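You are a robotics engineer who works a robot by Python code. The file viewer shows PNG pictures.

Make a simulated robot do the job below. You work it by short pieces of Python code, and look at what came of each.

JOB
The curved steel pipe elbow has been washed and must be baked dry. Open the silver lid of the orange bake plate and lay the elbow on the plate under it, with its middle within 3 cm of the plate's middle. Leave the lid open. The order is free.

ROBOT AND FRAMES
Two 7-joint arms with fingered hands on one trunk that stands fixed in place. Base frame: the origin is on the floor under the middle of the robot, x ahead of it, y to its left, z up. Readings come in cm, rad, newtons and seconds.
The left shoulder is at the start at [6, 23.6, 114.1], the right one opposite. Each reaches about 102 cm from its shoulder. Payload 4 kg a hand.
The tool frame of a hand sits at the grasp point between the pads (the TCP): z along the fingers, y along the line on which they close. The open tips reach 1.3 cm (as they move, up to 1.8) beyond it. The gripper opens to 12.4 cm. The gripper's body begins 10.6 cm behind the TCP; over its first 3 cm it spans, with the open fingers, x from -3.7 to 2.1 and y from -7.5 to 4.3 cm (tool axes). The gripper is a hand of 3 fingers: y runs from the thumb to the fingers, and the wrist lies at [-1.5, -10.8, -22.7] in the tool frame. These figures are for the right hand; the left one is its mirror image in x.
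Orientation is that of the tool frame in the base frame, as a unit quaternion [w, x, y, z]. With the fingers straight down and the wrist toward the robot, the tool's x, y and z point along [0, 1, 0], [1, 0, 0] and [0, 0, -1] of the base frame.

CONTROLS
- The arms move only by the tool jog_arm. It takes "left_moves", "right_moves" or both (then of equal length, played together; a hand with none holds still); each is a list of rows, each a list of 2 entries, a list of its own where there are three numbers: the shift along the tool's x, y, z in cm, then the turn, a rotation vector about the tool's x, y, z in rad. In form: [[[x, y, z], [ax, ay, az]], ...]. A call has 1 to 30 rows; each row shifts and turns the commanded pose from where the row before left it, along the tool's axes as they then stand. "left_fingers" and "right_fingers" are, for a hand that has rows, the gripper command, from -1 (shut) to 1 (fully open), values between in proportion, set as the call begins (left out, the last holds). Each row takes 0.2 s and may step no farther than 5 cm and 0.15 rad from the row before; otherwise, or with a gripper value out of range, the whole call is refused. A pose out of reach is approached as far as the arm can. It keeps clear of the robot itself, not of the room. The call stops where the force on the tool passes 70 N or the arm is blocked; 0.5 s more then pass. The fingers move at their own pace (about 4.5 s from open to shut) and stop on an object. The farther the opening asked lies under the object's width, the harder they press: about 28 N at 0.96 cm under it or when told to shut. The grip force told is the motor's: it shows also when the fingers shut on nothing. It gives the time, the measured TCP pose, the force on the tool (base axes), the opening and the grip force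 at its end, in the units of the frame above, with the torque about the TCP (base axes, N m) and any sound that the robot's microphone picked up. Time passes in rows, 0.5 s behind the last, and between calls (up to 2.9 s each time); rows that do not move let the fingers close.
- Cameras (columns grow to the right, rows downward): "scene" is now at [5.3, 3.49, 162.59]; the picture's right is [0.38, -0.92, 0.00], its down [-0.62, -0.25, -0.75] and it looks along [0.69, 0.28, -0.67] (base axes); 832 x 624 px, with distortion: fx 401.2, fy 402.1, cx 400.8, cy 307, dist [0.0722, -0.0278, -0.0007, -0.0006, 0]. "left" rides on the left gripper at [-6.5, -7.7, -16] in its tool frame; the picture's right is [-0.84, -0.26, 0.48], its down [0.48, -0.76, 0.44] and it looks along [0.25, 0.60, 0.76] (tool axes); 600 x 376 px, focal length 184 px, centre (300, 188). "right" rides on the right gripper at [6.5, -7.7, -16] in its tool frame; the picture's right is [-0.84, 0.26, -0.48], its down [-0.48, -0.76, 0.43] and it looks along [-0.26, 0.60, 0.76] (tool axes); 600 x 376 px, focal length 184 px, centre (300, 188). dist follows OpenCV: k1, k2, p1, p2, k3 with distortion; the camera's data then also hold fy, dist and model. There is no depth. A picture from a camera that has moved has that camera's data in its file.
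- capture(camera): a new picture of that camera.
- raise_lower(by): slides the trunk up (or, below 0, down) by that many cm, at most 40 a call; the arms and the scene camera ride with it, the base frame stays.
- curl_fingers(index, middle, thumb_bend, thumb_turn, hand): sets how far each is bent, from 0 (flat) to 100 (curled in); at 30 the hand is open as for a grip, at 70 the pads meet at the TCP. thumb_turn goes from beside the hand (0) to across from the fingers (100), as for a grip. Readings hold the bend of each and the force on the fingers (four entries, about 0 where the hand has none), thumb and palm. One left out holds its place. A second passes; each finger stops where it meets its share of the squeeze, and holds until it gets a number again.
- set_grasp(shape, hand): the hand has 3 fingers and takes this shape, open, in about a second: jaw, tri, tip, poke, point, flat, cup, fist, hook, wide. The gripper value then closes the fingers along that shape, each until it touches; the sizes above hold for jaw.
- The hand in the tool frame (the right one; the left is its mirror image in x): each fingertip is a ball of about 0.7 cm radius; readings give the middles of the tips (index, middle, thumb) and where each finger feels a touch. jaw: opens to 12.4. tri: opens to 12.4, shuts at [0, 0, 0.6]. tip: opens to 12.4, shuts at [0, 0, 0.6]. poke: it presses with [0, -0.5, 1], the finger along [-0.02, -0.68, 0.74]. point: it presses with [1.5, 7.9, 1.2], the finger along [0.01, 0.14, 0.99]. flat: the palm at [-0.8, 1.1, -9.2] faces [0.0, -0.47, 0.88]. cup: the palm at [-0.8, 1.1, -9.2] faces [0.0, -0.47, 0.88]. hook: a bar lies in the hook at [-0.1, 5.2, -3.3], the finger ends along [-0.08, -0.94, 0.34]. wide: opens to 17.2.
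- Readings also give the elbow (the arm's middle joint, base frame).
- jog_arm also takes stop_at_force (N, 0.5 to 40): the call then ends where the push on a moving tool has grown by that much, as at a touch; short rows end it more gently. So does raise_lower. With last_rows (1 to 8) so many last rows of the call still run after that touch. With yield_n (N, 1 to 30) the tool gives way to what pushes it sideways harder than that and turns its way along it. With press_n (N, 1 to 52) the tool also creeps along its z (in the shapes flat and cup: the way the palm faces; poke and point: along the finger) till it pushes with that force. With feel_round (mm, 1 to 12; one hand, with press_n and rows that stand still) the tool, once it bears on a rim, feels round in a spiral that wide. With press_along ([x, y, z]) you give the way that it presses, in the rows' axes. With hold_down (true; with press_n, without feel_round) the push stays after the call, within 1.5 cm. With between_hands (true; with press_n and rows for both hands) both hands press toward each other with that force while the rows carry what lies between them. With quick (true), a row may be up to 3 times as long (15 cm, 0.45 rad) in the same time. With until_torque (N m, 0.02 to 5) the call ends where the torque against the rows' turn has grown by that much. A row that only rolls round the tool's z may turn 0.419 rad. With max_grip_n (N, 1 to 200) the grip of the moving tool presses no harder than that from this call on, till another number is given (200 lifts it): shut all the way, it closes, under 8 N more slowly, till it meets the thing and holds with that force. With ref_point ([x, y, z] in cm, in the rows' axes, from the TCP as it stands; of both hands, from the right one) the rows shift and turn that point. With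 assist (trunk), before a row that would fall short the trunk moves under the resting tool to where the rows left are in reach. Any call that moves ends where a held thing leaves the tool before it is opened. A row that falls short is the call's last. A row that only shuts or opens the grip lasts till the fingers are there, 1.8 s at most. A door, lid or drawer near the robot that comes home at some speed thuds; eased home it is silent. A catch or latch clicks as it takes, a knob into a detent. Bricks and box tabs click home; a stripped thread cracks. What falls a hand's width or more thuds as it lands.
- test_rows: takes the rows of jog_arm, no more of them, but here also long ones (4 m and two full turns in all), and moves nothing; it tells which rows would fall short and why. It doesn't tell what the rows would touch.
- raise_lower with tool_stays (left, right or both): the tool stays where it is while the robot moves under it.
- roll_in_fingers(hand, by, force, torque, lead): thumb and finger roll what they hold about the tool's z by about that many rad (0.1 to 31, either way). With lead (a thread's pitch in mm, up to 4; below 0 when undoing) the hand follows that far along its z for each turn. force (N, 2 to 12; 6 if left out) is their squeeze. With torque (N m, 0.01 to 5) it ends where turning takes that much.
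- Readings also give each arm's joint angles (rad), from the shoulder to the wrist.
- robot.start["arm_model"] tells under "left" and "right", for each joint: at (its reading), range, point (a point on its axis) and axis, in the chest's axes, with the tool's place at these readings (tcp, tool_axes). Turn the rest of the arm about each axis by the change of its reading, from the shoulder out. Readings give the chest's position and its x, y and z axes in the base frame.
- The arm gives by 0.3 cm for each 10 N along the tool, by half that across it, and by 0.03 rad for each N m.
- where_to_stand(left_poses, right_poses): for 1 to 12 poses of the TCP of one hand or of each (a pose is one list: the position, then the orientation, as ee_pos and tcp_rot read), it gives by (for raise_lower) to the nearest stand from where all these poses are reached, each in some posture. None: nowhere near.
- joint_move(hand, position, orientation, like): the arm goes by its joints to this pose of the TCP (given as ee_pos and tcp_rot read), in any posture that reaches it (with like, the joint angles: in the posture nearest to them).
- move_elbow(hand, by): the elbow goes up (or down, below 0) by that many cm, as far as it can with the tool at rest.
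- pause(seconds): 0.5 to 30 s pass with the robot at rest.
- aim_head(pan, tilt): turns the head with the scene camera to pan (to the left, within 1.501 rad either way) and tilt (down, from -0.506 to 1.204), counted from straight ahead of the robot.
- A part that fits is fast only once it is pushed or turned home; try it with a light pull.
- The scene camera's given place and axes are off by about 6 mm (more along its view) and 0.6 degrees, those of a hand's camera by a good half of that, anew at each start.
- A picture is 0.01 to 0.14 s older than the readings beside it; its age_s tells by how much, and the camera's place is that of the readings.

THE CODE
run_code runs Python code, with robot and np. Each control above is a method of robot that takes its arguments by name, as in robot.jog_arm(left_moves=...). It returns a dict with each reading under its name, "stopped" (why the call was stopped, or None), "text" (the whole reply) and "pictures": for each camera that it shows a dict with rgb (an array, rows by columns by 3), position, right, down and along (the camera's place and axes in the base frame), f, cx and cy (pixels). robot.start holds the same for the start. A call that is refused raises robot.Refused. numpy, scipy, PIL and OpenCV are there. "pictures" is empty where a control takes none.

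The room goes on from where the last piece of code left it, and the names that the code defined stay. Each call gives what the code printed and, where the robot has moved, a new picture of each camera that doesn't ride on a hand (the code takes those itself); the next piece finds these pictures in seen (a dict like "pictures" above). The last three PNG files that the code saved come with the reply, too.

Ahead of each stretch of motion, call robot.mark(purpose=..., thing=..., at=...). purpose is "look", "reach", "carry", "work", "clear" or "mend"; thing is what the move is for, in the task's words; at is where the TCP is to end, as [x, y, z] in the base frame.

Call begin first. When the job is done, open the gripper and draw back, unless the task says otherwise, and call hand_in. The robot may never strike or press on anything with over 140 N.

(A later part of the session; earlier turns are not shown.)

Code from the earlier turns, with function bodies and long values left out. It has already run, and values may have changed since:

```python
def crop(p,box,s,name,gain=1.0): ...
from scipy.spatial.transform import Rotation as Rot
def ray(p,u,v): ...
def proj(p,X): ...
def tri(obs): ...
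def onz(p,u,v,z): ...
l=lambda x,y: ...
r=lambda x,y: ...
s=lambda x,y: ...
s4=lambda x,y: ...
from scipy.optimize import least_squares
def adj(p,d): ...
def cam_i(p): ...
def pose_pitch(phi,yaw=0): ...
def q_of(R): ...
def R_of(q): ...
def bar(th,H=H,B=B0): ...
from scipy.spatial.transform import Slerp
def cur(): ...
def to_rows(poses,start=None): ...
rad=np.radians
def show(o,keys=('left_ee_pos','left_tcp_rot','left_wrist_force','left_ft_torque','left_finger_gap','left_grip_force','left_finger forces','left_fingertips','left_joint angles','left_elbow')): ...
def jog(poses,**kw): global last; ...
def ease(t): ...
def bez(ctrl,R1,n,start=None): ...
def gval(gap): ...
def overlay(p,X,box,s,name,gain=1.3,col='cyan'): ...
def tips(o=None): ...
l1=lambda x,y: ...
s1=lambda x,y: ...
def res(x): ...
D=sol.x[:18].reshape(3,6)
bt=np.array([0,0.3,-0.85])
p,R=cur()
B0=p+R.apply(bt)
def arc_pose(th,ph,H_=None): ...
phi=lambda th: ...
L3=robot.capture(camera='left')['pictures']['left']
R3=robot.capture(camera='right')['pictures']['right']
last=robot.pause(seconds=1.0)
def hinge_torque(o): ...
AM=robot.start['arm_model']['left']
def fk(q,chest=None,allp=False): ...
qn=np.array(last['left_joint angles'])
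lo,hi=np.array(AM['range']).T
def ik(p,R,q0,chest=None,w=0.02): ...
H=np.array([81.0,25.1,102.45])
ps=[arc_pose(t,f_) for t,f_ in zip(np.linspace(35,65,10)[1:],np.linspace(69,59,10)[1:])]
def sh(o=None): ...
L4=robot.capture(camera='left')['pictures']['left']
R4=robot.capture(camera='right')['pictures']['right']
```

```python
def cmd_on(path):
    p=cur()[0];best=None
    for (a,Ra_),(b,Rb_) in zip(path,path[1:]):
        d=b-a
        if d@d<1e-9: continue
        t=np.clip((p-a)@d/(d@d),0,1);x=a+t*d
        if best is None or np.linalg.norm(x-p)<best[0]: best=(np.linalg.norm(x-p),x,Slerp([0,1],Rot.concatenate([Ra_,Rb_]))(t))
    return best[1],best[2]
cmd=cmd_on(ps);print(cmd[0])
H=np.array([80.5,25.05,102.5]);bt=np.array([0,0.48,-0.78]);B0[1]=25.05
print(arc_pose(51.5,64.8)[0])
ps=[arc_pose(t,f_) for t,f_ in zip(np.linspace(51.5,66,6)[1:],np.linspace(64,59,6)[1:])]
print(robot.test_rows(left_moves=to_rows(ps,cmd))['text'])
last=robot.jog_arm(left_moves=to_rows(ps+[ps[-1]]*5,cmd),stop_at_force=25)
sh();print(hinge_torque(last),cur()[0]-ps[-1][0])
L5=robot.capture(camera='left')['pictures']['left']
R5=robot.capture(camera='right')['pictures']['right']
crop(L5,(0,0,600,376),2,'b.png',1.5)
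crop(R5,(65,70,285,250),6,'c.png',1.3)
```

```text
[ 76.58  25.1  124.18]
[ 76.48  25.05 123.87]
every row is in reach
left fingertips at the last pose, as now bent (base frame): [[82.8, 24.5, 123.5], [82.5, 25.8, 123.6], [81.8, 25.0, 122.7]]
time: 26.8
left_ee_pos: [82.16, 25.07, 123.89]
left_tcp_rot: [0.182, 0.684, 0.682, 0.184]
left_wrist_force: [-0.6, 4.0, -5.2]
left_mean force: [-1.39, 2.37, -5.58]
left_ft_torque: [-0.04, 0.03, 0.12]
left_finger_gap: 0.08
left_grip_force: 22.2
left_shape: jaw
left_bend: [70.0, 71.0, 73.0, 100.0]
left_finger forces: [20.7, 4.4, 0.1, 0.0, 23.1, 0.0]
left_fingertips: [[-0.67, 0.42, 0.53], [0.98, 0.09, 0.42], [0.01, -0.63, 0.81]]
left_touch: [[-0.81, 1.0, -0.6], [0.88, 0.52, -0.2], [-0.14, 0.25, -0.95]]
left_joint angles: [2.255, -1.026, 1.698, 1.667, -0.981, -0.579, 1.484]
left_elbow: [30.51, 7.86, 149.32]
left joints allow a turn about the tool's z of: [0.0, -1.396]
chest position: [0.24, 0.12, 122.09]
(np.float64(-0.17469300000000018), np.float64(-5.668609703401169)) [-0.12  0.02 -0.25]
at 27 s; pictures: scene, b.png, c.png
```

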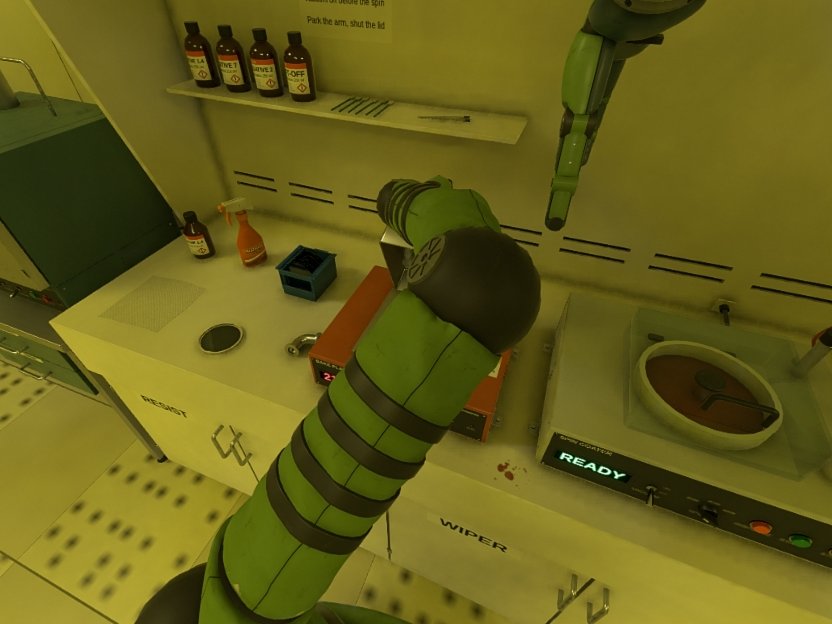

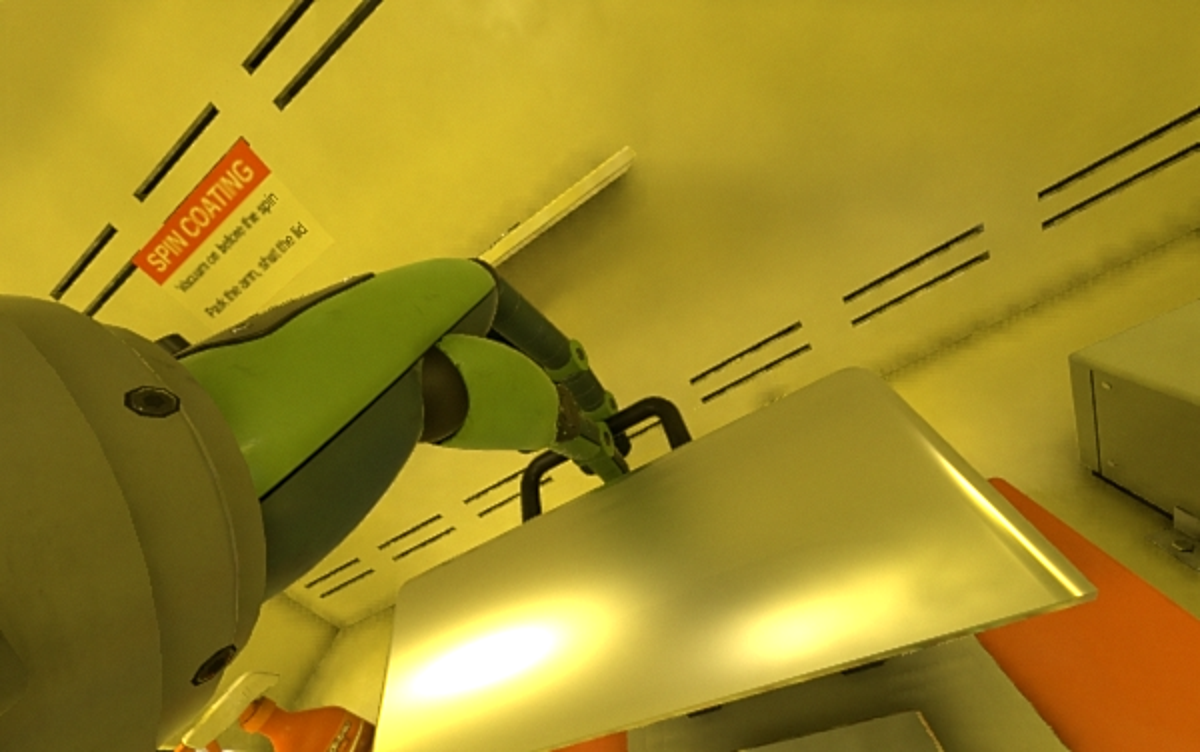

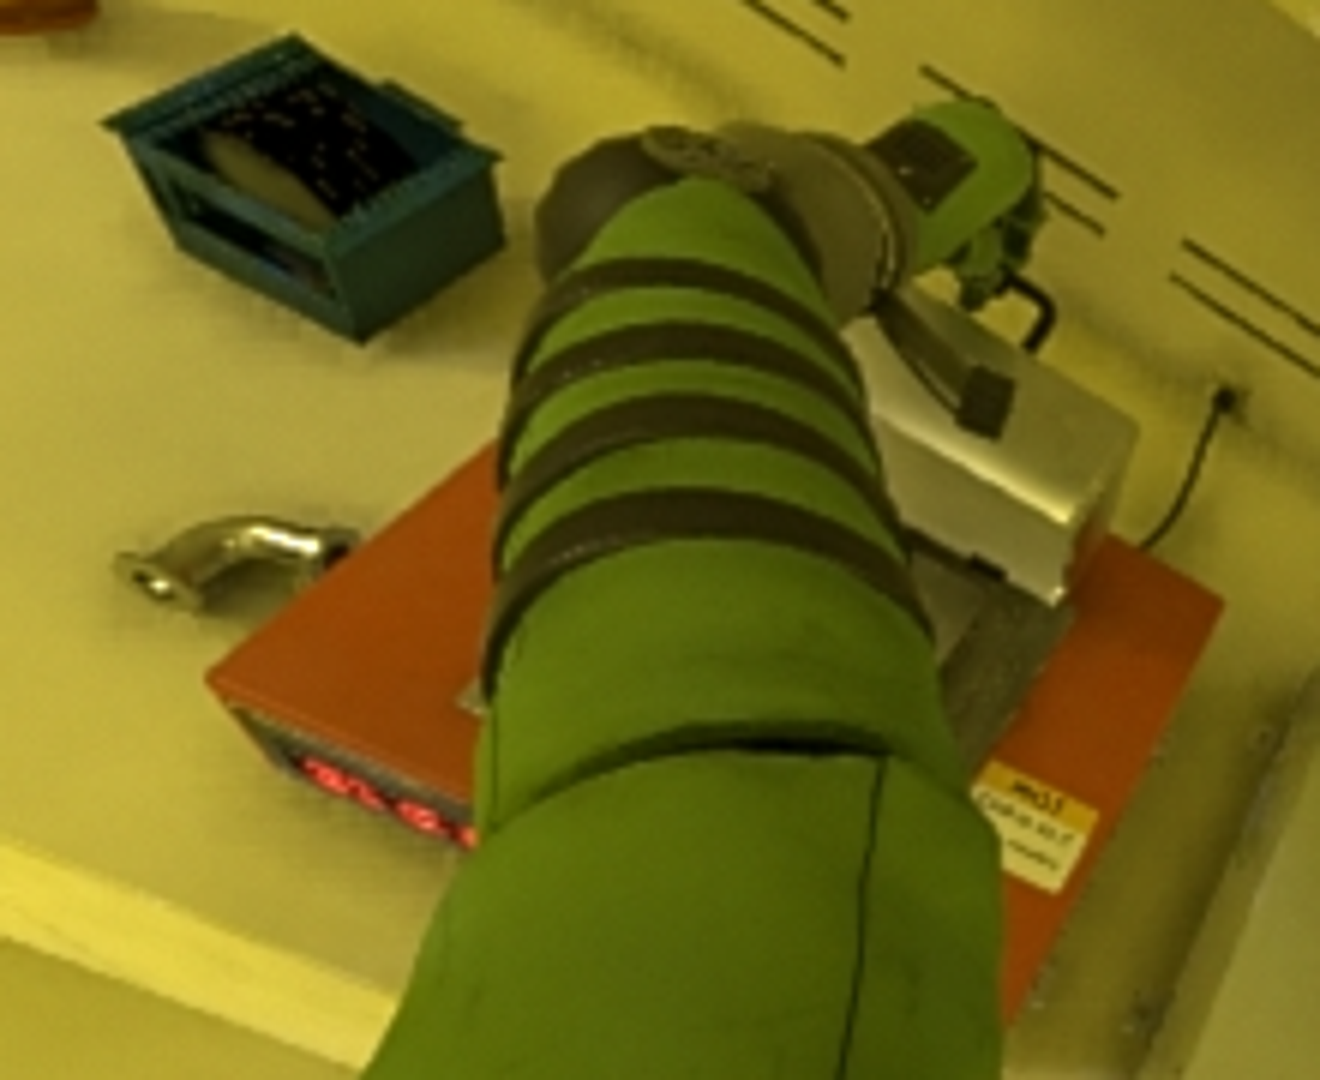

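```python
robot.mark(purpose='clear',thing='handle of the silver lid',at=[79.5,25.0,128.0])
last=robot.curl_fingers(index=58,middle=58,thumb_bend=65,hand='left')
sh()
L6=robot.capture(camera='left')['pictures']['left']
R6=robot.capture(camera='right')['pictures']['right']
crop(np.vstack([L5['rgb'][160:376],L6['rgb'][160:376]]),(170,0,570,432),3,'b.png',1.5)
crop(np.hstack([R5['rgb'][80:190,190:280],R6['rgb'][80:190,190:280]]),(0,0,180,110),7,'c.png',1.3)
def segd(x,a,b):
    t=np.clip((x-a)@(b-a)/((b-a)@(b-a)),0,1);return np.linalg.norm(a+t*(b-a)-x)
RT=np.array(last['right_ee_pos'])+R_of(last['right_tcp_rot']).apply(last['right_fingertips'])
def clear_r(q):
    P_=fk(q,allp=True)[2];return min(min(segd(x,P_[3],P_[4]),segd(x,P_[4],P_[5]),segd(x,P_[2],P_[3])) for x in RT)
qn=np.array(last['left_joint angles']);print('now',clear_r(qn))
for y in (25,22,19):
  for ph in (59,50):
    o=[]
    for x in (68,75,79,82,84,86):
        q,e=ik(np.array([x,y,121.]),pose_pitch(rad(ph)),np.array([2.25,-0.644,1.993,1.806,-1.037,-0.279,1.159]));o.append((x,round(float(e),1),round(float(clear_r(q)),1)))
    print(y,ph,o)
```

```text
time: 28.1
left_ee_pos: [82.14, 24.77, 123.8]
left_tcp_rot: [0.183, 0.686, 0.679, 0.185]
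left_wrist_force: [-0.2, -0.7, 0.1]
left_mean force: [0.35, 0.68, -1.11]
left_ft_torque: [-0.01, 0.01, -0.01]
left_finger_gap: 3.58
left_grip_force: 0.0
left_shape: fingers
left_bend: [57.0, 57.0, 58.0, 100.0]
left_finger forces: [0.0, 0.0, 0.1, 0.0, 0.1, 0.0]
left_fingertips: [[-0.68, 2.66, 0.51], [0.9, 2.71, 0.57], [0.38, -2.21, 0.79]]
left_joint angles: [2.257, -1.031, 1.702, 1.667, -0.97, -0.583, 1.473]
left_elbow: [30.91, 7.59, 149.18]
chest position: [0.24, -0.17, 122.06]
now 7.802735404190645
25 59 [(68, 0.0, 12.7), (75, 0.0, 11.4), (79, 0.0, 9.1), (82, 0.9, 9.9), (84, 2.2, 10.4), (86, 3.6, 10.9)]
25 50 [(68, 0.0, 11.3), (75, 0.0, 9.4), (79, 0.0, 8.9), (82, 0.5, 11.9), (84, 1.7, 12.5), (86, 3.0, 13.0)]
22 59 [(68, 0.0, 10.7), (75, 0.0, 9.4), (79, 0.0, 9.3), (82, 0.0, 7.6), (84, 0.7, 11.3), (86, 2.1, 11.8)]
22 50 [(68, 0.0, 10.0), (75, 0.0, 8.3), (79, 0.0, 7.9), (82, 0.0, 7.9), (84, 0.0, 13.5), (86, 1.4, 14.0)]
19 59 [(68, 0.0, 9.3), (75, 0.0, 7.7), (79, 0.0, 7.6), (82, 0.0, 7.9), (84, 0.0, 7.7), (86, 0.7, 12.7)]
19 50 [(68, 0.0, 9.7), (75, 0.0, 8.0), (79, 0.0, 7.6), (82, 0.0, 7.8), (84, 0.0, 8.0), (86, 0.0, 12.1)]
at 28 s; pictures: scene, b.png, c.png
```

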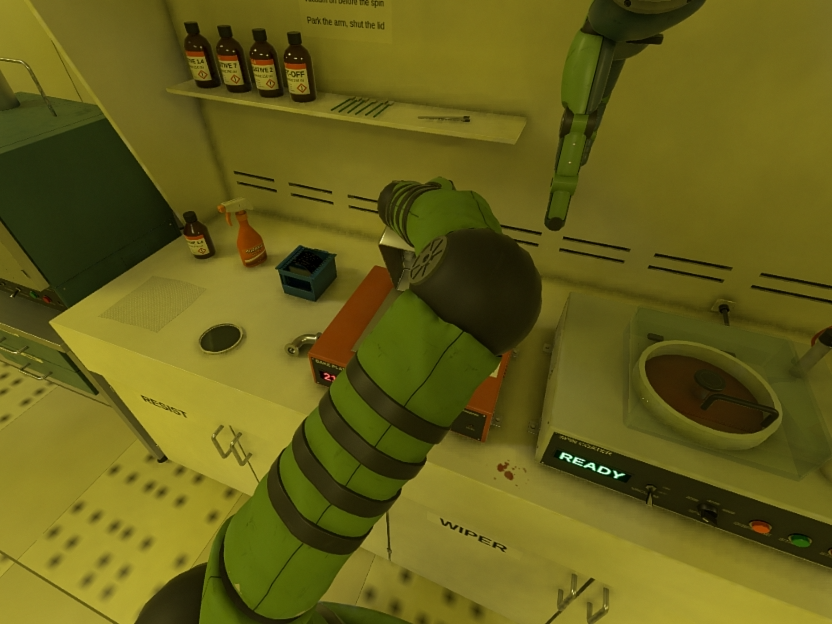

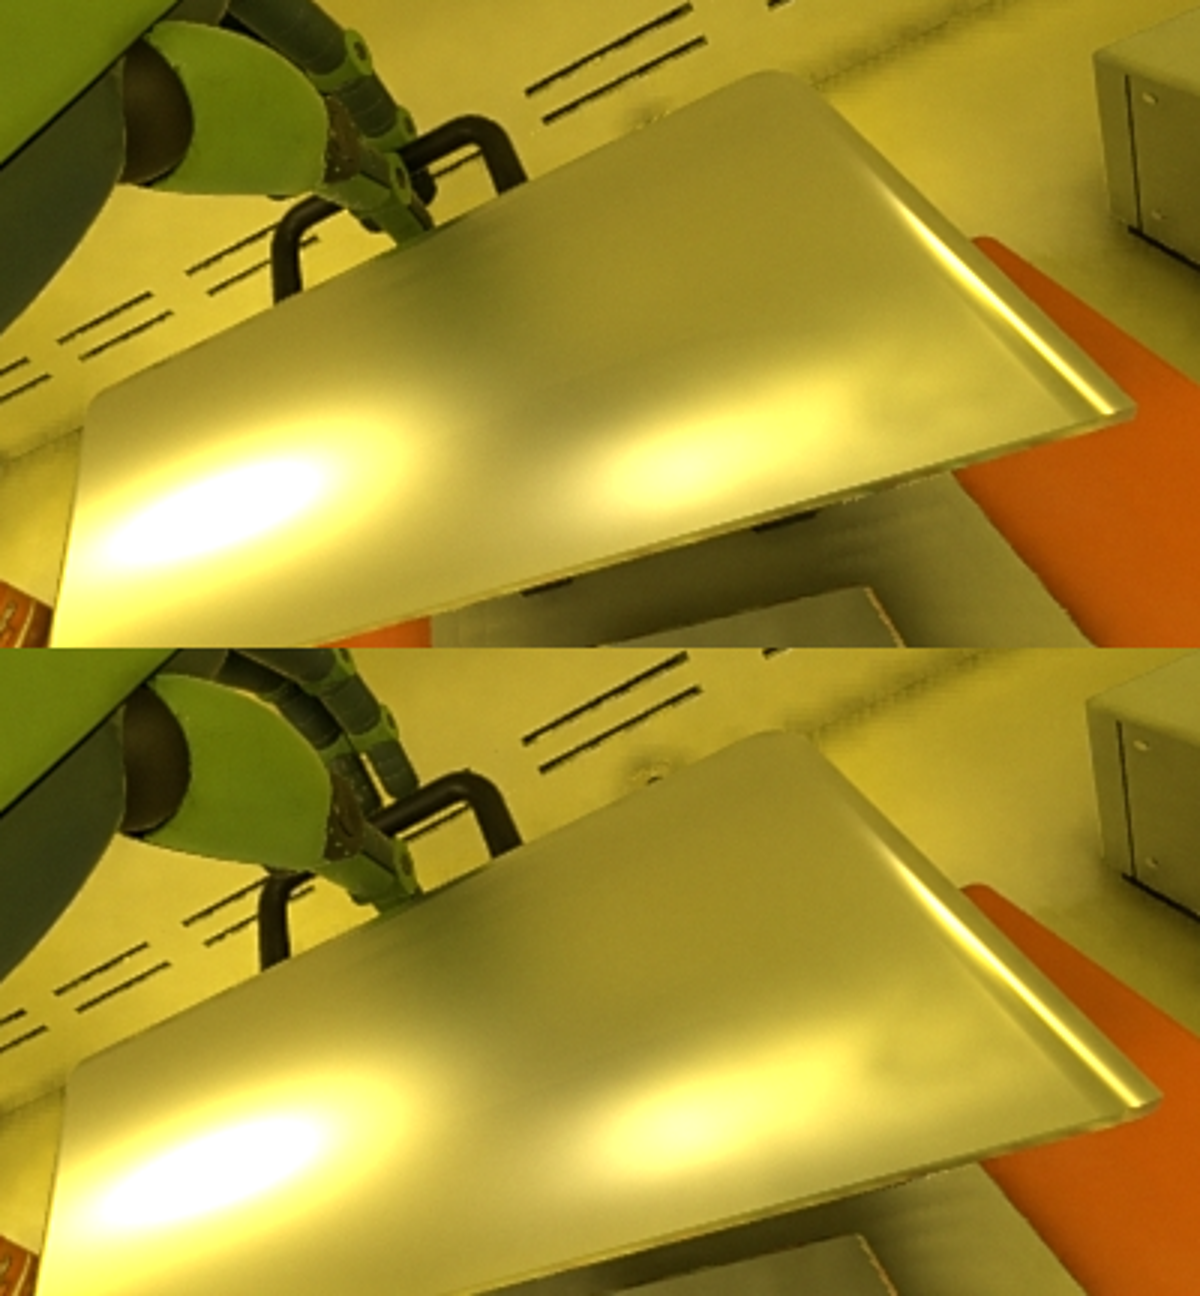

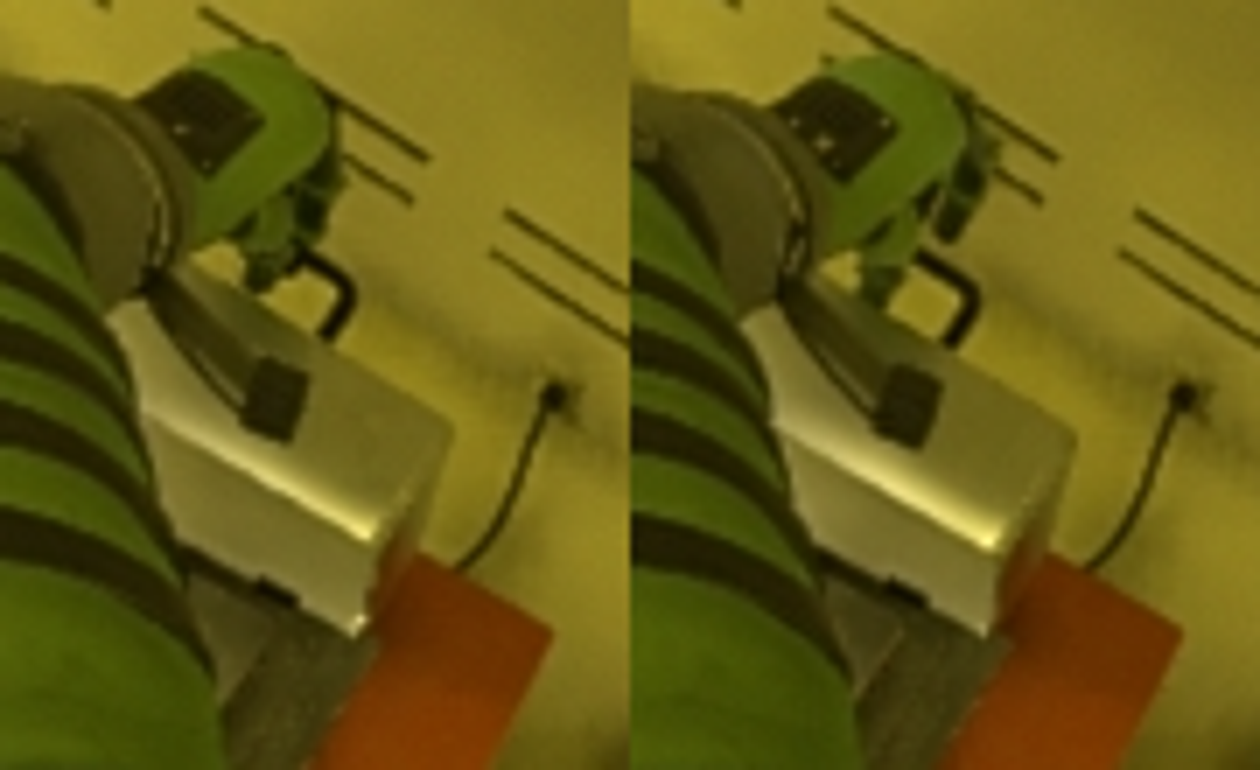

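```python
last=robot.pause(seconds=1.5);sh()
L7=robot.capture(camera='left')['pictures']['left']
crop(np.vstack([L6['rgb'][160:376],L7['rgb'][160:376]]),(170,0,570,432),3,'b.png',1.5)
crop(R4,(135,130,255,230),10,'c.png',1.5)
```

```text
time: 29.6
left_ee_pos: [82.15, 24.77, 123.81]
left_tcp_rot: [0.183, 0.686, 0.679, 0.185]
left_wrist_force: [-1.0, 0.3, -0.9]
left_mean force: [0.11, 0.06, 0.16]
left_ft_torque: [-0.04, 0.0, 0.02]
left_finger_gap: 3.58
left_grip_force: 0.1
left_shape: fingers
left_bend: [57.0, 57.0, 58.0, 100.0]
left_finger forces: [0.0, 0.1, 0.1, 0.0, 0.0, 0.0]
left_fingertips: [[-0.76, 2.7, 0.46], [0.9, 2.71, 0.57], [0.38, -2.21, 0.79]]
left_joint angles: [2.257, -1.031, 1.702, 1.667, -0.97, -0.583, 1.473]
left_elbow: [30.91, 7.59, 149.18]
chest position: [0.24, -0.17, 122.06]
at 30 s; pictures: scene, b.png, c.png
```

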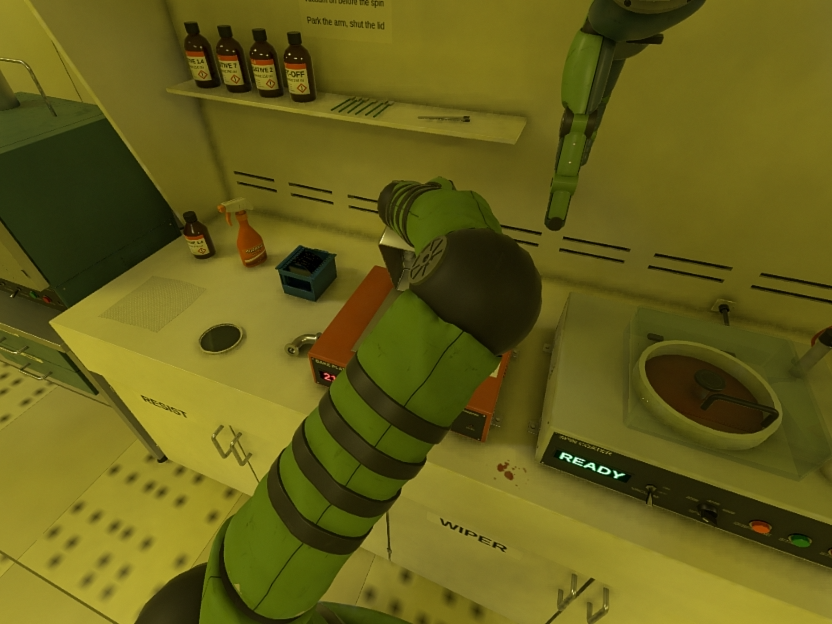

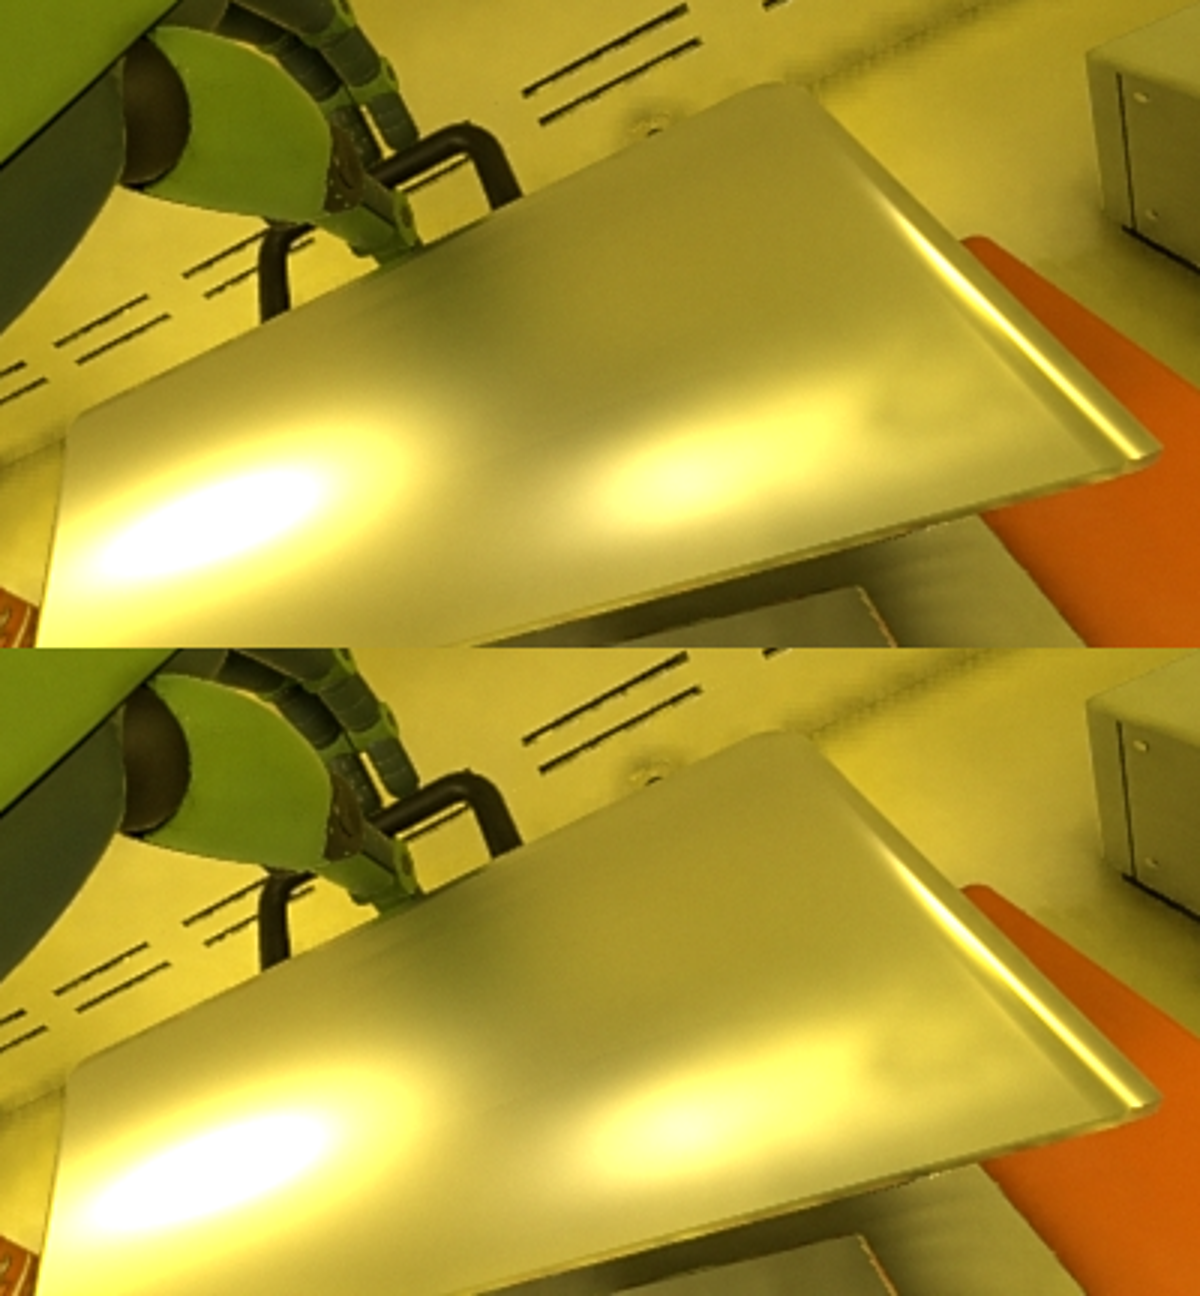

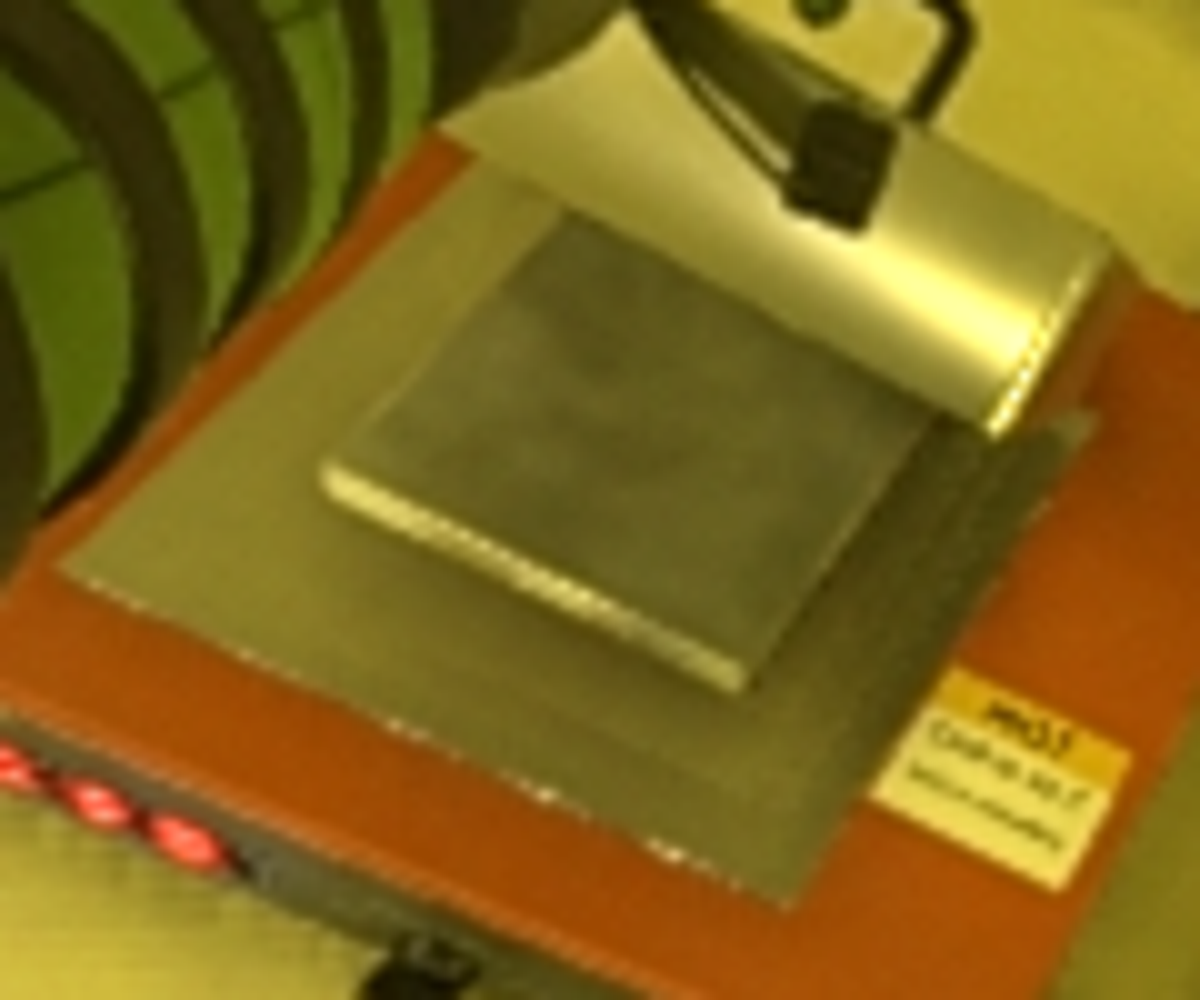

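```python
qn=np.array(last['left_joint angles'])
def track(path,q):
    for p,R in path:q,e=ik(p,R,q)
    return q
p,R=cur();w1=p+R.apply([0,0.8,-4.0])
g,Rg2=arc_pose(64.3,78);pre2=g-5*Rg2.apply([0,0,1]);print(w1,pre2)
RC=np.array(R6['position'])
def sim(qa,qb):
    X=[];c=[];a,b=fk(qa)[0],fk(qb)[0]
    for t in np.linspace(0,1,21):
        q=qa+t*(qb-qa);x,R_,P_=fk(q,allp=True);X.append(x)
        cam=x+R_.apply([-6.5,-7.7,-16])
        c.append(min([segd(y,P_[4],P_[5]) for y in list(RT)+[RC]]+[np.linalg.norm(cam-y) for y in list(RT)+[RC]]))
    X=np.array(X);return round(max(segd(x,a,b) for x in X),1),round(np.linalg.norm(np.diff(X,axis=0),axis=1).sum(),1),round(min(c),1),X
for back,ph in (([78,25.5,129],60),([74,26,130],63),([70,27,131],66)):
    qa=track(bez([w1,back],pose_pitch(rad(ph)),8),qn);print(back,qa)
    for j1 in (-0.3,0.2,0.5,0.8):
        qb,e=ik(pre2,Rg2,np.array([j1,0.6,j1*1.1+0.1,1.4,-0.5-j1/2,0.4,0.4+j1/2]))
        o=sim(qa,qb);print('  ',qb,o[:3],o[3][5],o[3][10],o[3][15],o[3][18])
```

```text
[ 80.83  24.76 127.67] [ 80.27  25.05 129.12]
[78, 25.5, 129] [ 2.14 -1.06  1.49  1.74 -1.1  -0.7   1.65]
   [-0.29  0.51 -0.28  1.36 -0.39  0.47  0.22] (np.float64(51.6), np.float64(122.3), np.float64(7.4)) [ 66.63  29.68 168.68] [ 61.75  47.52 171.61] [ 74.37  46.55 150.3 ] [ 79.74  34.64 136.44]
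   [ 0.04  0.51  0.21  1.36 -0.83  0.56  0.5 ] (np.float64(45.7), np.float64(105.5), np.float64(7.4)) [ 69.7   27.6  163.36] [ 64.81  41.41 169.45] [ 74.17  42.93 152.36] [ 79.4   33.63 138.16]
   [ 0.24  0.55  0.52  1.36 -1.06  0.66  0.61] (np.float64(41.7), np.float64(95.4), np.float64(7.6)) [ 71.33  26.94 160.05] [ 66.88  38.68 166.98] [ 74.45  40.94 152.2 ] [ 79.28  33.02 138.47]
   [ 0.39  0.61  0.8   1.36 -1.26  0.76  0.69] (np.float64(38.5), np.float64(87.2), np.float64(7.7)) [ 72.51  26.6  157.32] [ 68.55  36.87 164.54] [ 74.84  39.46 151.49] [ 79.25  32.53 138.41]
[74, 26, 130] [ 2.06 -1.01  1.43  1.82 -1.23 -0.72  1.7 ]
   [-0.29  0.51 -0.28  1.36 -0.39  0.47  0.22] (np.float64(46.5), np.float64(112.5), np.float64(7.9)) [ 65.35  31.2  166.19] [ 62.7   47.54 168.49] [ 74.75  45.78 148.62] [ 79.73  34.33 135.83]
   [ 0.04  0.51  0.21  1.36 -0.83  0.56  0.5 ] (np.float64(41.0), np.float64(96.8), np.float64(7.9)) [ 68.09  28.95 161.24] [ 65.33  41.56 166.64] [ 74.55  42.26 150.75] [ 79.43  33.29 137.55]
   [ 0.24  0.55  0.52  1.36 -1.06  0.66  0.61] (np.float64(37.4), np.float64(87.3), np.float64(7.9)) [ 69.58  28.15 158.12] [ 67.18  38.82 164.39] [ 74.81  40.3  150.69] [ 79.34  32.66 137.89]
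   [ 0.39  0.61  0.8   1.36 -1.26  0.76  0.69] (np.float64(34.3), np.float64(79.6), np.float64(7.9)) [ 70.68  27.68 155.52] [ 68.71  36.94 162.11] [ 75.19  38.8  150.08] [ 79.33  32.14 137.86]
[70, 27, 131] [ 1.97 -0.89  1.41  1.88 -1.41 -0.66  1.73]
   [-0.29  0.51 -0.28  1.36 -0.39  0.47  0.22] (np.float64(39.0), np.float64(96.5), np.float64(11.1)) [ 65.03  33.6  161.79] [ 65.06  47.08 163.04] [ 75.59  44.1  145.62] [ 79.75  33.6  134.71]
   [ 0.04  0.51  0.21  1.36 -0.83  0.56  0.5 ] (np.float64(34.7), np.float64(83.6), np.float64(11.1)) [ 67.12  31.14 157.75] [ 66.86  41.65 161.99] [ 75.35  41.   147.99] [ 79.52  32.63 136.48]
   [ 0.24  0.55  0.52  1.36 -1.06  0.66  0.61] (np.float64(31.8), np.float64(75.9), np.float64(11.1)) [ 68.3   30.13 155.15] [ 68.24  39.06 160.3 ] [ 75.52  39.25 148.18] [ 79.45  32.06 136.9 ]
   [ 0.39  0.61  0.8   1.36 -1.26  0.76  0.69] (np.float64(29.4), np.float64(69.7), np.float64(11.1)) [ 69.2   29.46 152.97] [ 69.43  37.22 158.53] [ 75.81  37.88 147.85] [ 79.46  31.57 136.97]
at 30 s; pictures: none, as the robot has not moved
```

```python
def best_sing(j1,j2,ph):
    R=pose_pitch(rad(ph))
    def f(x):
        p_,R_=fk(np.r_[j1,j2,x]);return np.r_[0.1*(p_-(w1+pre2)/2),30*(R_*R.inv()).as_rotvec()]
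    x=least_squares(f,[j1,1.9,-0.5,0.2,0.5]).x;q=np.r_[j1,j2,x];return q,fk(q)[0]
for j1,j2 in ((1.2,0.1),(0.8,0.15),(0.5,0.15)):
  for ph in (62,70):
    qb,X=best_sing(j1,j2,ph)
    for fr in (0.5,0.8,1.0):
        back=w1+fr*(X-w1)
        qa=track(bez([w1,back],pose_pitch(rad(59+fr*(ph-59))),8),qn)
        print(j1,j2,ph,X,qb,fr,qa,[float(v) for v in sim(qa,qb)[:3]])
```

```text
1.2 0.1 62 [ 66.2   28.84 132.72] [ 1.2   0.1   1.32  2.01 -1.79  0.3   1.44] 0.5 [ 2.05 -1.01  1.41  1.86 -1.14 -0.74  1.61] [6.5, 19.4, 8.3]
1.2 0.1 62 [ 66.2   28.84 132.72] [ 1.2   0.1   1.32  2.01 -1.79  0.3   1.44] 0.8 [ 1.92 -0.83  1.4   1.96 -1.25 -0.63  1.53] [4.3, 11.5, 13.2]
1.2 0.1 62 [ 66.2   28.84 132.72] [ 1.2   0.1   1.32  2.01 -1.79  0.3   1.44] 1.0 [ 1.83 -0.77  1.32  2.01 -1.32 -0.61  1.53] [3.7, 7.7, 16.0]
1.2 0.1 70 [ 64.57  29.07 132.18] [ 1.2   0.1   1.33  1.95 -1.23  0.37  0.89] 0.5 [ 2.05 -1.    1.41  1.84 -1.28 -0.74  1.72] [10.7, 25.9, 8.5]
1.2 0.1 70 [ 64.57  29.07 132.18] [ 1.2   0.1   1.33  1.95 -1.23  0.37  0.89] 0.8 [ 1.93 -0.83  1.38  1.91 -1.5  -0.65  1.75] [8.5, 18.6, 13.3]
1.2 0.1 70 [ 64.57  29.07 132.18] [ 1.2   0.1   1.33  1.95 -1.23  0.37  0.89] 1.0 [ 1.85 -0.8   1.29  1.95 -1.62 -0.67  1.81] [7.8, 16.1, 15.5]
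0.8 0.15 62 [ 68.66  28.43 132.02] [ 0.8   0.15  0.93  1.95 -1.83  0.32  1.46] 0.5 [ 2.08 -1.02  1.44  1.83 -1.13 -0.73  1.62] [14.7, 36.4, 8.2]
0.8 0.15 62 [ 68.66  28.43 132.02] [ 0.8   0.15  0.93  1.95 -1.83  0.32  1.46] 0.8 [ 1.99 -0.89  1.42  1.91 -1.22 -0.67  1.57] [12.2, 27.9, 11.1]
0.8 0.15 62 [ 68.66  28.43 132.02] [ 0.8   0.15  0.93  1.95 -1.83  0.32  1.46] 1.0 [ 1.91 -0.81  1.39  1.95 -1.29 -0.63  1.55] [10.9, 23.0, 13.9]
0.8 0.15 70 [ 67.07  28.69 131.59] [ 0.8   0.15  0.95  1.9  -1.28  0.39  0.93] 0.5 [ 2.08 -1.01  1.43  1.8  -1.28 -0.73  1.73] [18.0, 42.6, 8.4]
0.8 0.15 70 [ 67.07  28.69 131.59] [ 0.8   0.15  0.95  1.9  -1.28  0.39  0.93] 0.8 [ 1.99 -0.89  1.4   1.86 -1.46 -0.69  1.78] [15.9, 35.1, 11.2]
0.8 0.15 70 [ 67.07  28.69 131.59] [ 0.8   0.15  0.95  1.9  -1.28  0.39  0.93] 1.0 [ 1.93 -0.84  1.35  1.89 -1.59 -0.69  1.83] [14.8, 31.3, 13.5]
0.5 0.15 62 [ 69.77  27.86 131.84] [ 0.5   0.15  0.62  1.93 -1.84  0.29  1.49] 0.5 [ 2.09 -1.03  1.45  1.81 -1.13 -0.72  1.63] [20.4, 48.8, 8.1]
0.5 0.15 62 [ 69.77  27.86 131.84] [ 0.5   0.15  0.62  1.93 -1.84  0.29  1.49] 0.8 [ 2.01 -0.93  1.42  1.88 -1.21 -0.69  1.59] [17.8, 40.2, 10.0]
0.5 0.15 62 [ 69.77  27.86 131.84] [ 0.5   0.15  0.62  1.93 -1.84  0.29  1.49] 1.0 [ 1.94 -0.84  1.4   1.93 -1.28 -0.64  1.57] [16.1, 34.3, 12.6]
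0.5 0.15 70 [ 68.22  28.11 131.47] [ 0.5   0.15  0.63  1.87 -1.24  0.36  0.91] 0.5 [ 2.09 -1.01  1.44  1.79 -1.28 -0.72  1.75] [23.7, 55.4, 8.3]
0.5 0.15 70 [ 68.22  28.11 131.47] [ 0.5   0.15  0.63  1.87 -1.24  0.36  0.91] 0.8 [ 2.01 -0.93  1.4   1.84 -1.45 -0.72  1.8 ] [21.6, 48.1, 10.0]
0.5 0.15 70 [ 68.22  28.11 131.47] [ 0.5   0.15  0.63  1.87 -1.24  0.36  0.91] 1.0 [ 1.96 -0.87  1.37  1.86 -1.57 -0.7   1.85] [20.3, 43.4, 12.2]
at 30 s; pictures: none, as the robot has not moved
```

```python
qb,X=best_sing(1.2,0.16,64);print(qb,X)
robot.mark(purpose='mend',thing='silver lid (free the shoulder joint from its end stop to open it fully)',at=[float(v) for v in X])
p,R=cur()
a1=p+R.apply([0,0.4,-0.9]);a2=p+R.apply([0,0.6,-2.4]);a3=p+R.apply([0,0.7,-4.5])
back=np.array([69,28.2,132.])
path=[(a1,R),(a2,R),(a3,R)]+bez([a3+R.apply([0,0,-4]),back],pose_pitch(rad(63)),5,start=(a3,R))
print(robot.test_rows(left_moves=to_rows(path))['text'])
jog(path);sh()
qa=np.array(last['left_joint angles']);print(sim(qa,qb))
L8=robot.capture(camera='left')['pictures']['left']
crop(L8,(0,0,600,376),2,'b.png',1.5)
```

```text
[ 1.2   0.16  1.35  1.98 -1.67  0.35  1.27] [ 66.45  29.32 132.17]
every row is in reach
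left fingertips at the last pose, as now bent (base frame): [[71.5, 27.5, 132.7], [71.5, 29.2, 132.7], [67.3, 28.6, 130.2]]
time: 32.0
left_ee_pos: [69.0, 28.15, 131.93]
left_tcp_rot: [0.167, 0.687, 0.688, 0.163]
left_wrist_force: [-0.1, -0.6, -1.1]
left_ft_torque: [-0.01, -0.04, 0.0]
left_finger_gap: 3.6
left_grip_force: 0.1
left_shape: fingers
left_bend: [57.0, 57.0, 58.0, 100.0]
left_finger forces: [0.1, 0.0, 0.2, 0.1, 0.0, 0.1]
left_fingertips: [[-0.76, 2.7, 0.46], [0.9, 2.71, 0.57], [0.38, -2.21, 0.79]]
left_joint angles: [1.899, -0.744, 1.436, 1.937, -1.346, -0.546, 1.562]
left_elbow: [18.29, 11.33, 158.19]
left joints allow a turn about the tool's z of: [1.047, -0.349]
chest position: [0.19, -0.16, 122.06]
(np.float64(5.5), np.float64(12.6), np.float64(15.5), array([[ 68.86,  27.93, 132.14],
       [ 68.54,  28.14, 133.23],
       [ 68.22,  28.37, 134.21],
       [ 67.89,  28.62, 135.05],
       [ 67.58,  28.89, 135.77],
       [ 67.29,  29.16, 136.37],
       [ 67.01,  29.44, 136.84],
       [ 66.76,  29.7 , 137.19],
       [ 66.55,  29.95, 137.42],
       [ 66.36,  30.18, 137.53],
       [ 66.21,  30.38, 137.53],
       [ 66.09,  30.54, 137.42],
       [ 66.01,  30.66, 137.2 ],
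       [ 65.97,  30.73, 136.87],
       [ 65.95,  30.74, 136.45],
       [ 65.97,  30.69, 135.94],
       [ 66.02,  30.57, 135.34],
       [ 66.09,  30.38, 134.65],
       [ 66.18,  30.11, 133.89],
       [ 66.29,  29.76, 133.07],
       [ 66.4 ,  29.33, 132.17]]))
at 32 s; pictures: scene, b.png
```

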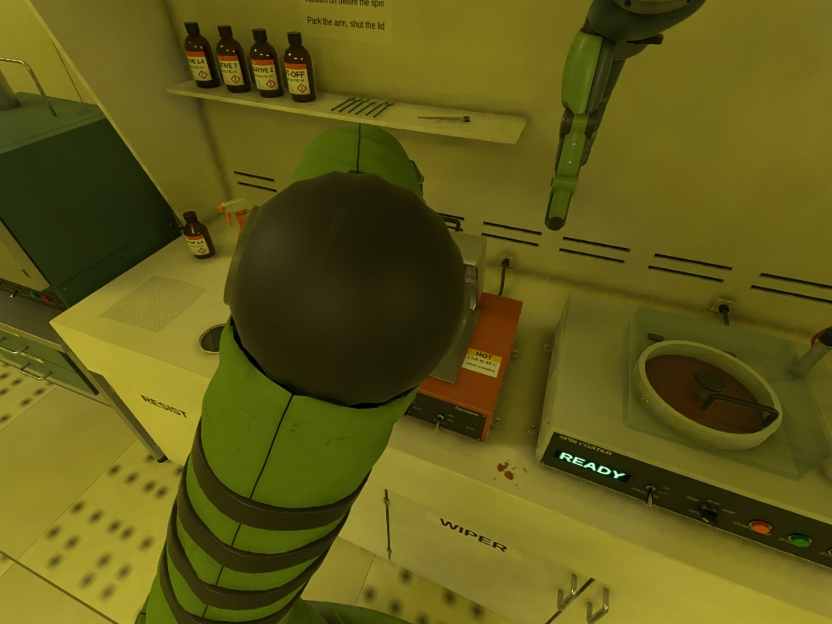

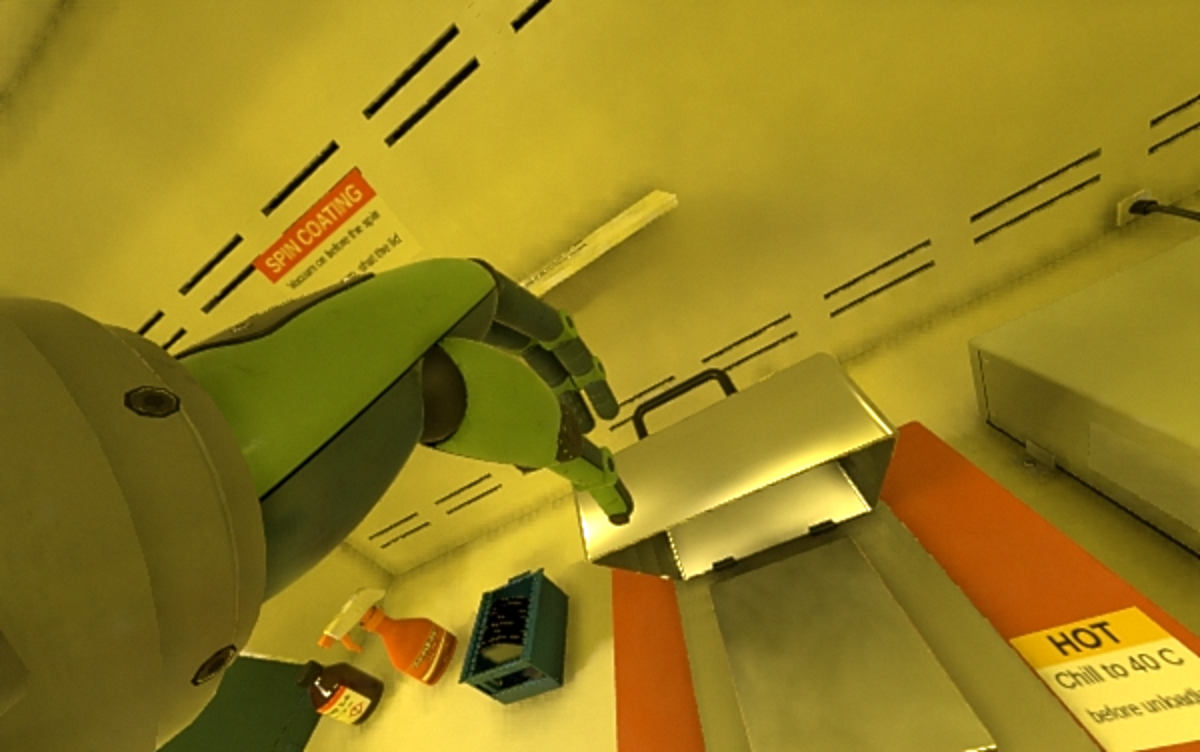

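```python
last=robot.joint_move(hand='left',position=[float(v) for v in X],orientation=[float(v) for v in q_of(pose_pitch(rad(64)))],like=[float(v) for v in qb])
sh()
L9=robot.capture(camera='left')['pictures']['left']
R9=robot.capture(camera='right')['pictures']['right']
S9=robot.capture(camera='scene')['pictures']['scene']
def lidpts(th): return [bar(rad(th),H,np.array(x)) for x in ([60.65,29.1,113.2],[60.65,21.1,113.2],[58.8,36,102.5],[58.8,14.2,102.5],[58.8,36,109.4],[58.8,14.2,109.4])]
overlay(adj(L9,D[1]),lidpts(64),(260,150,520,376),5,'b.png')
overlay(adj(S9,D[0]),lidpts(64),(340,205,510,395),6,'a.png')
overlay(adj(R9,D[2]),lidpts(64),(135,105,255,230),9,'c.png')
for th,ph in ((100,80),(100,84),(105,79),(105,82),(110,78)):
    path=bez([pre2+[-1,0,3],pre2],Rg2,4)+[(g,Rg2)]+[arc_pose(t,f_) for t,f_ in zip(np.linspace(64,th,8)[1:],np.linspace(78,ph,8)[1:])]
    print(th,ph,robot.test_rows(left_moves=to_rows(path))['text'])
```

```text
time: 35.6
left_ee_pos: [66.52, 29.34, 132.1]
left_tcp_rot: [0.16, 0.689, 0.689, 0.157]
left_wrist_force: [-0.6, -0.3, -0.3]
left_ft_torque: [0.01, -0.04, 0.01]
left_finger_gap: 3.6
left_grip_force: 0.0
left_shape: fingers
left_bend: [57.0, 57.0, 58.0, 100.0]
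left_finger forces: [0.1, 0.1, 0.0, 0.0, 0.1, 0.0]
left_fingertips: [[-0.76, 2.7, 0.46], [0.9, 2.71, 0.57], [0.38, -2.21, 0.79]]
left_joint angles: [1.145, 0.133, 1.283, 1.983, -1.651, 0.332, 1.281]
left_elbow: [12.08, 40.98, 157.41]
chest position: [0.26, 0.1, 122.15]
100 80 every row is in reach
left fingertips at the last pose, as now bent (base frame): [[97.0, 24.3, 119.4], [97.0, 26.0, 119.4], [92.2, 25.5, 118.3]]
100 84 every row is in reach
left fingertips at the last pose, as now bent (base frame): [[96.9, 24.3, 119.2], [96.9, 26.0, 119.3], [92.1, 25.5, 118.4]]
105 79 every row is in reach
left fingertips at the last pose, as now bent (base frame): [[98.5, 24.3, 118.2], [98.5, 26.0, 118.2], [93.7, 25.5, 116.9]]
105 82 left hand would fall short: row 12 (row 12: the arm is stretched; short by 0.4 cm and 0.0 rad; no clear posture reaches the last pose from here; it does with the tool turned by [0.367, -0.367, 0.052] rad about the base axes; with assist the robot looks for a place from which the rows are in reach)
left fingertips at the last pose, as now bent (base frame): [[98.4, 24.3, 118.0], [98.4, 26.0, 118.0], [93.6, 25.5, 117.1]]
110 78 every row is in reach
left fingertips at the last pose, as now bent (base frame): [[99.8, 24.3, 116.8], [99.8, 26.0, 116.8], [95.1, 25.5, 115.5]]
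at 36 s; pictures: scene, b.png, a.png, c.png
```

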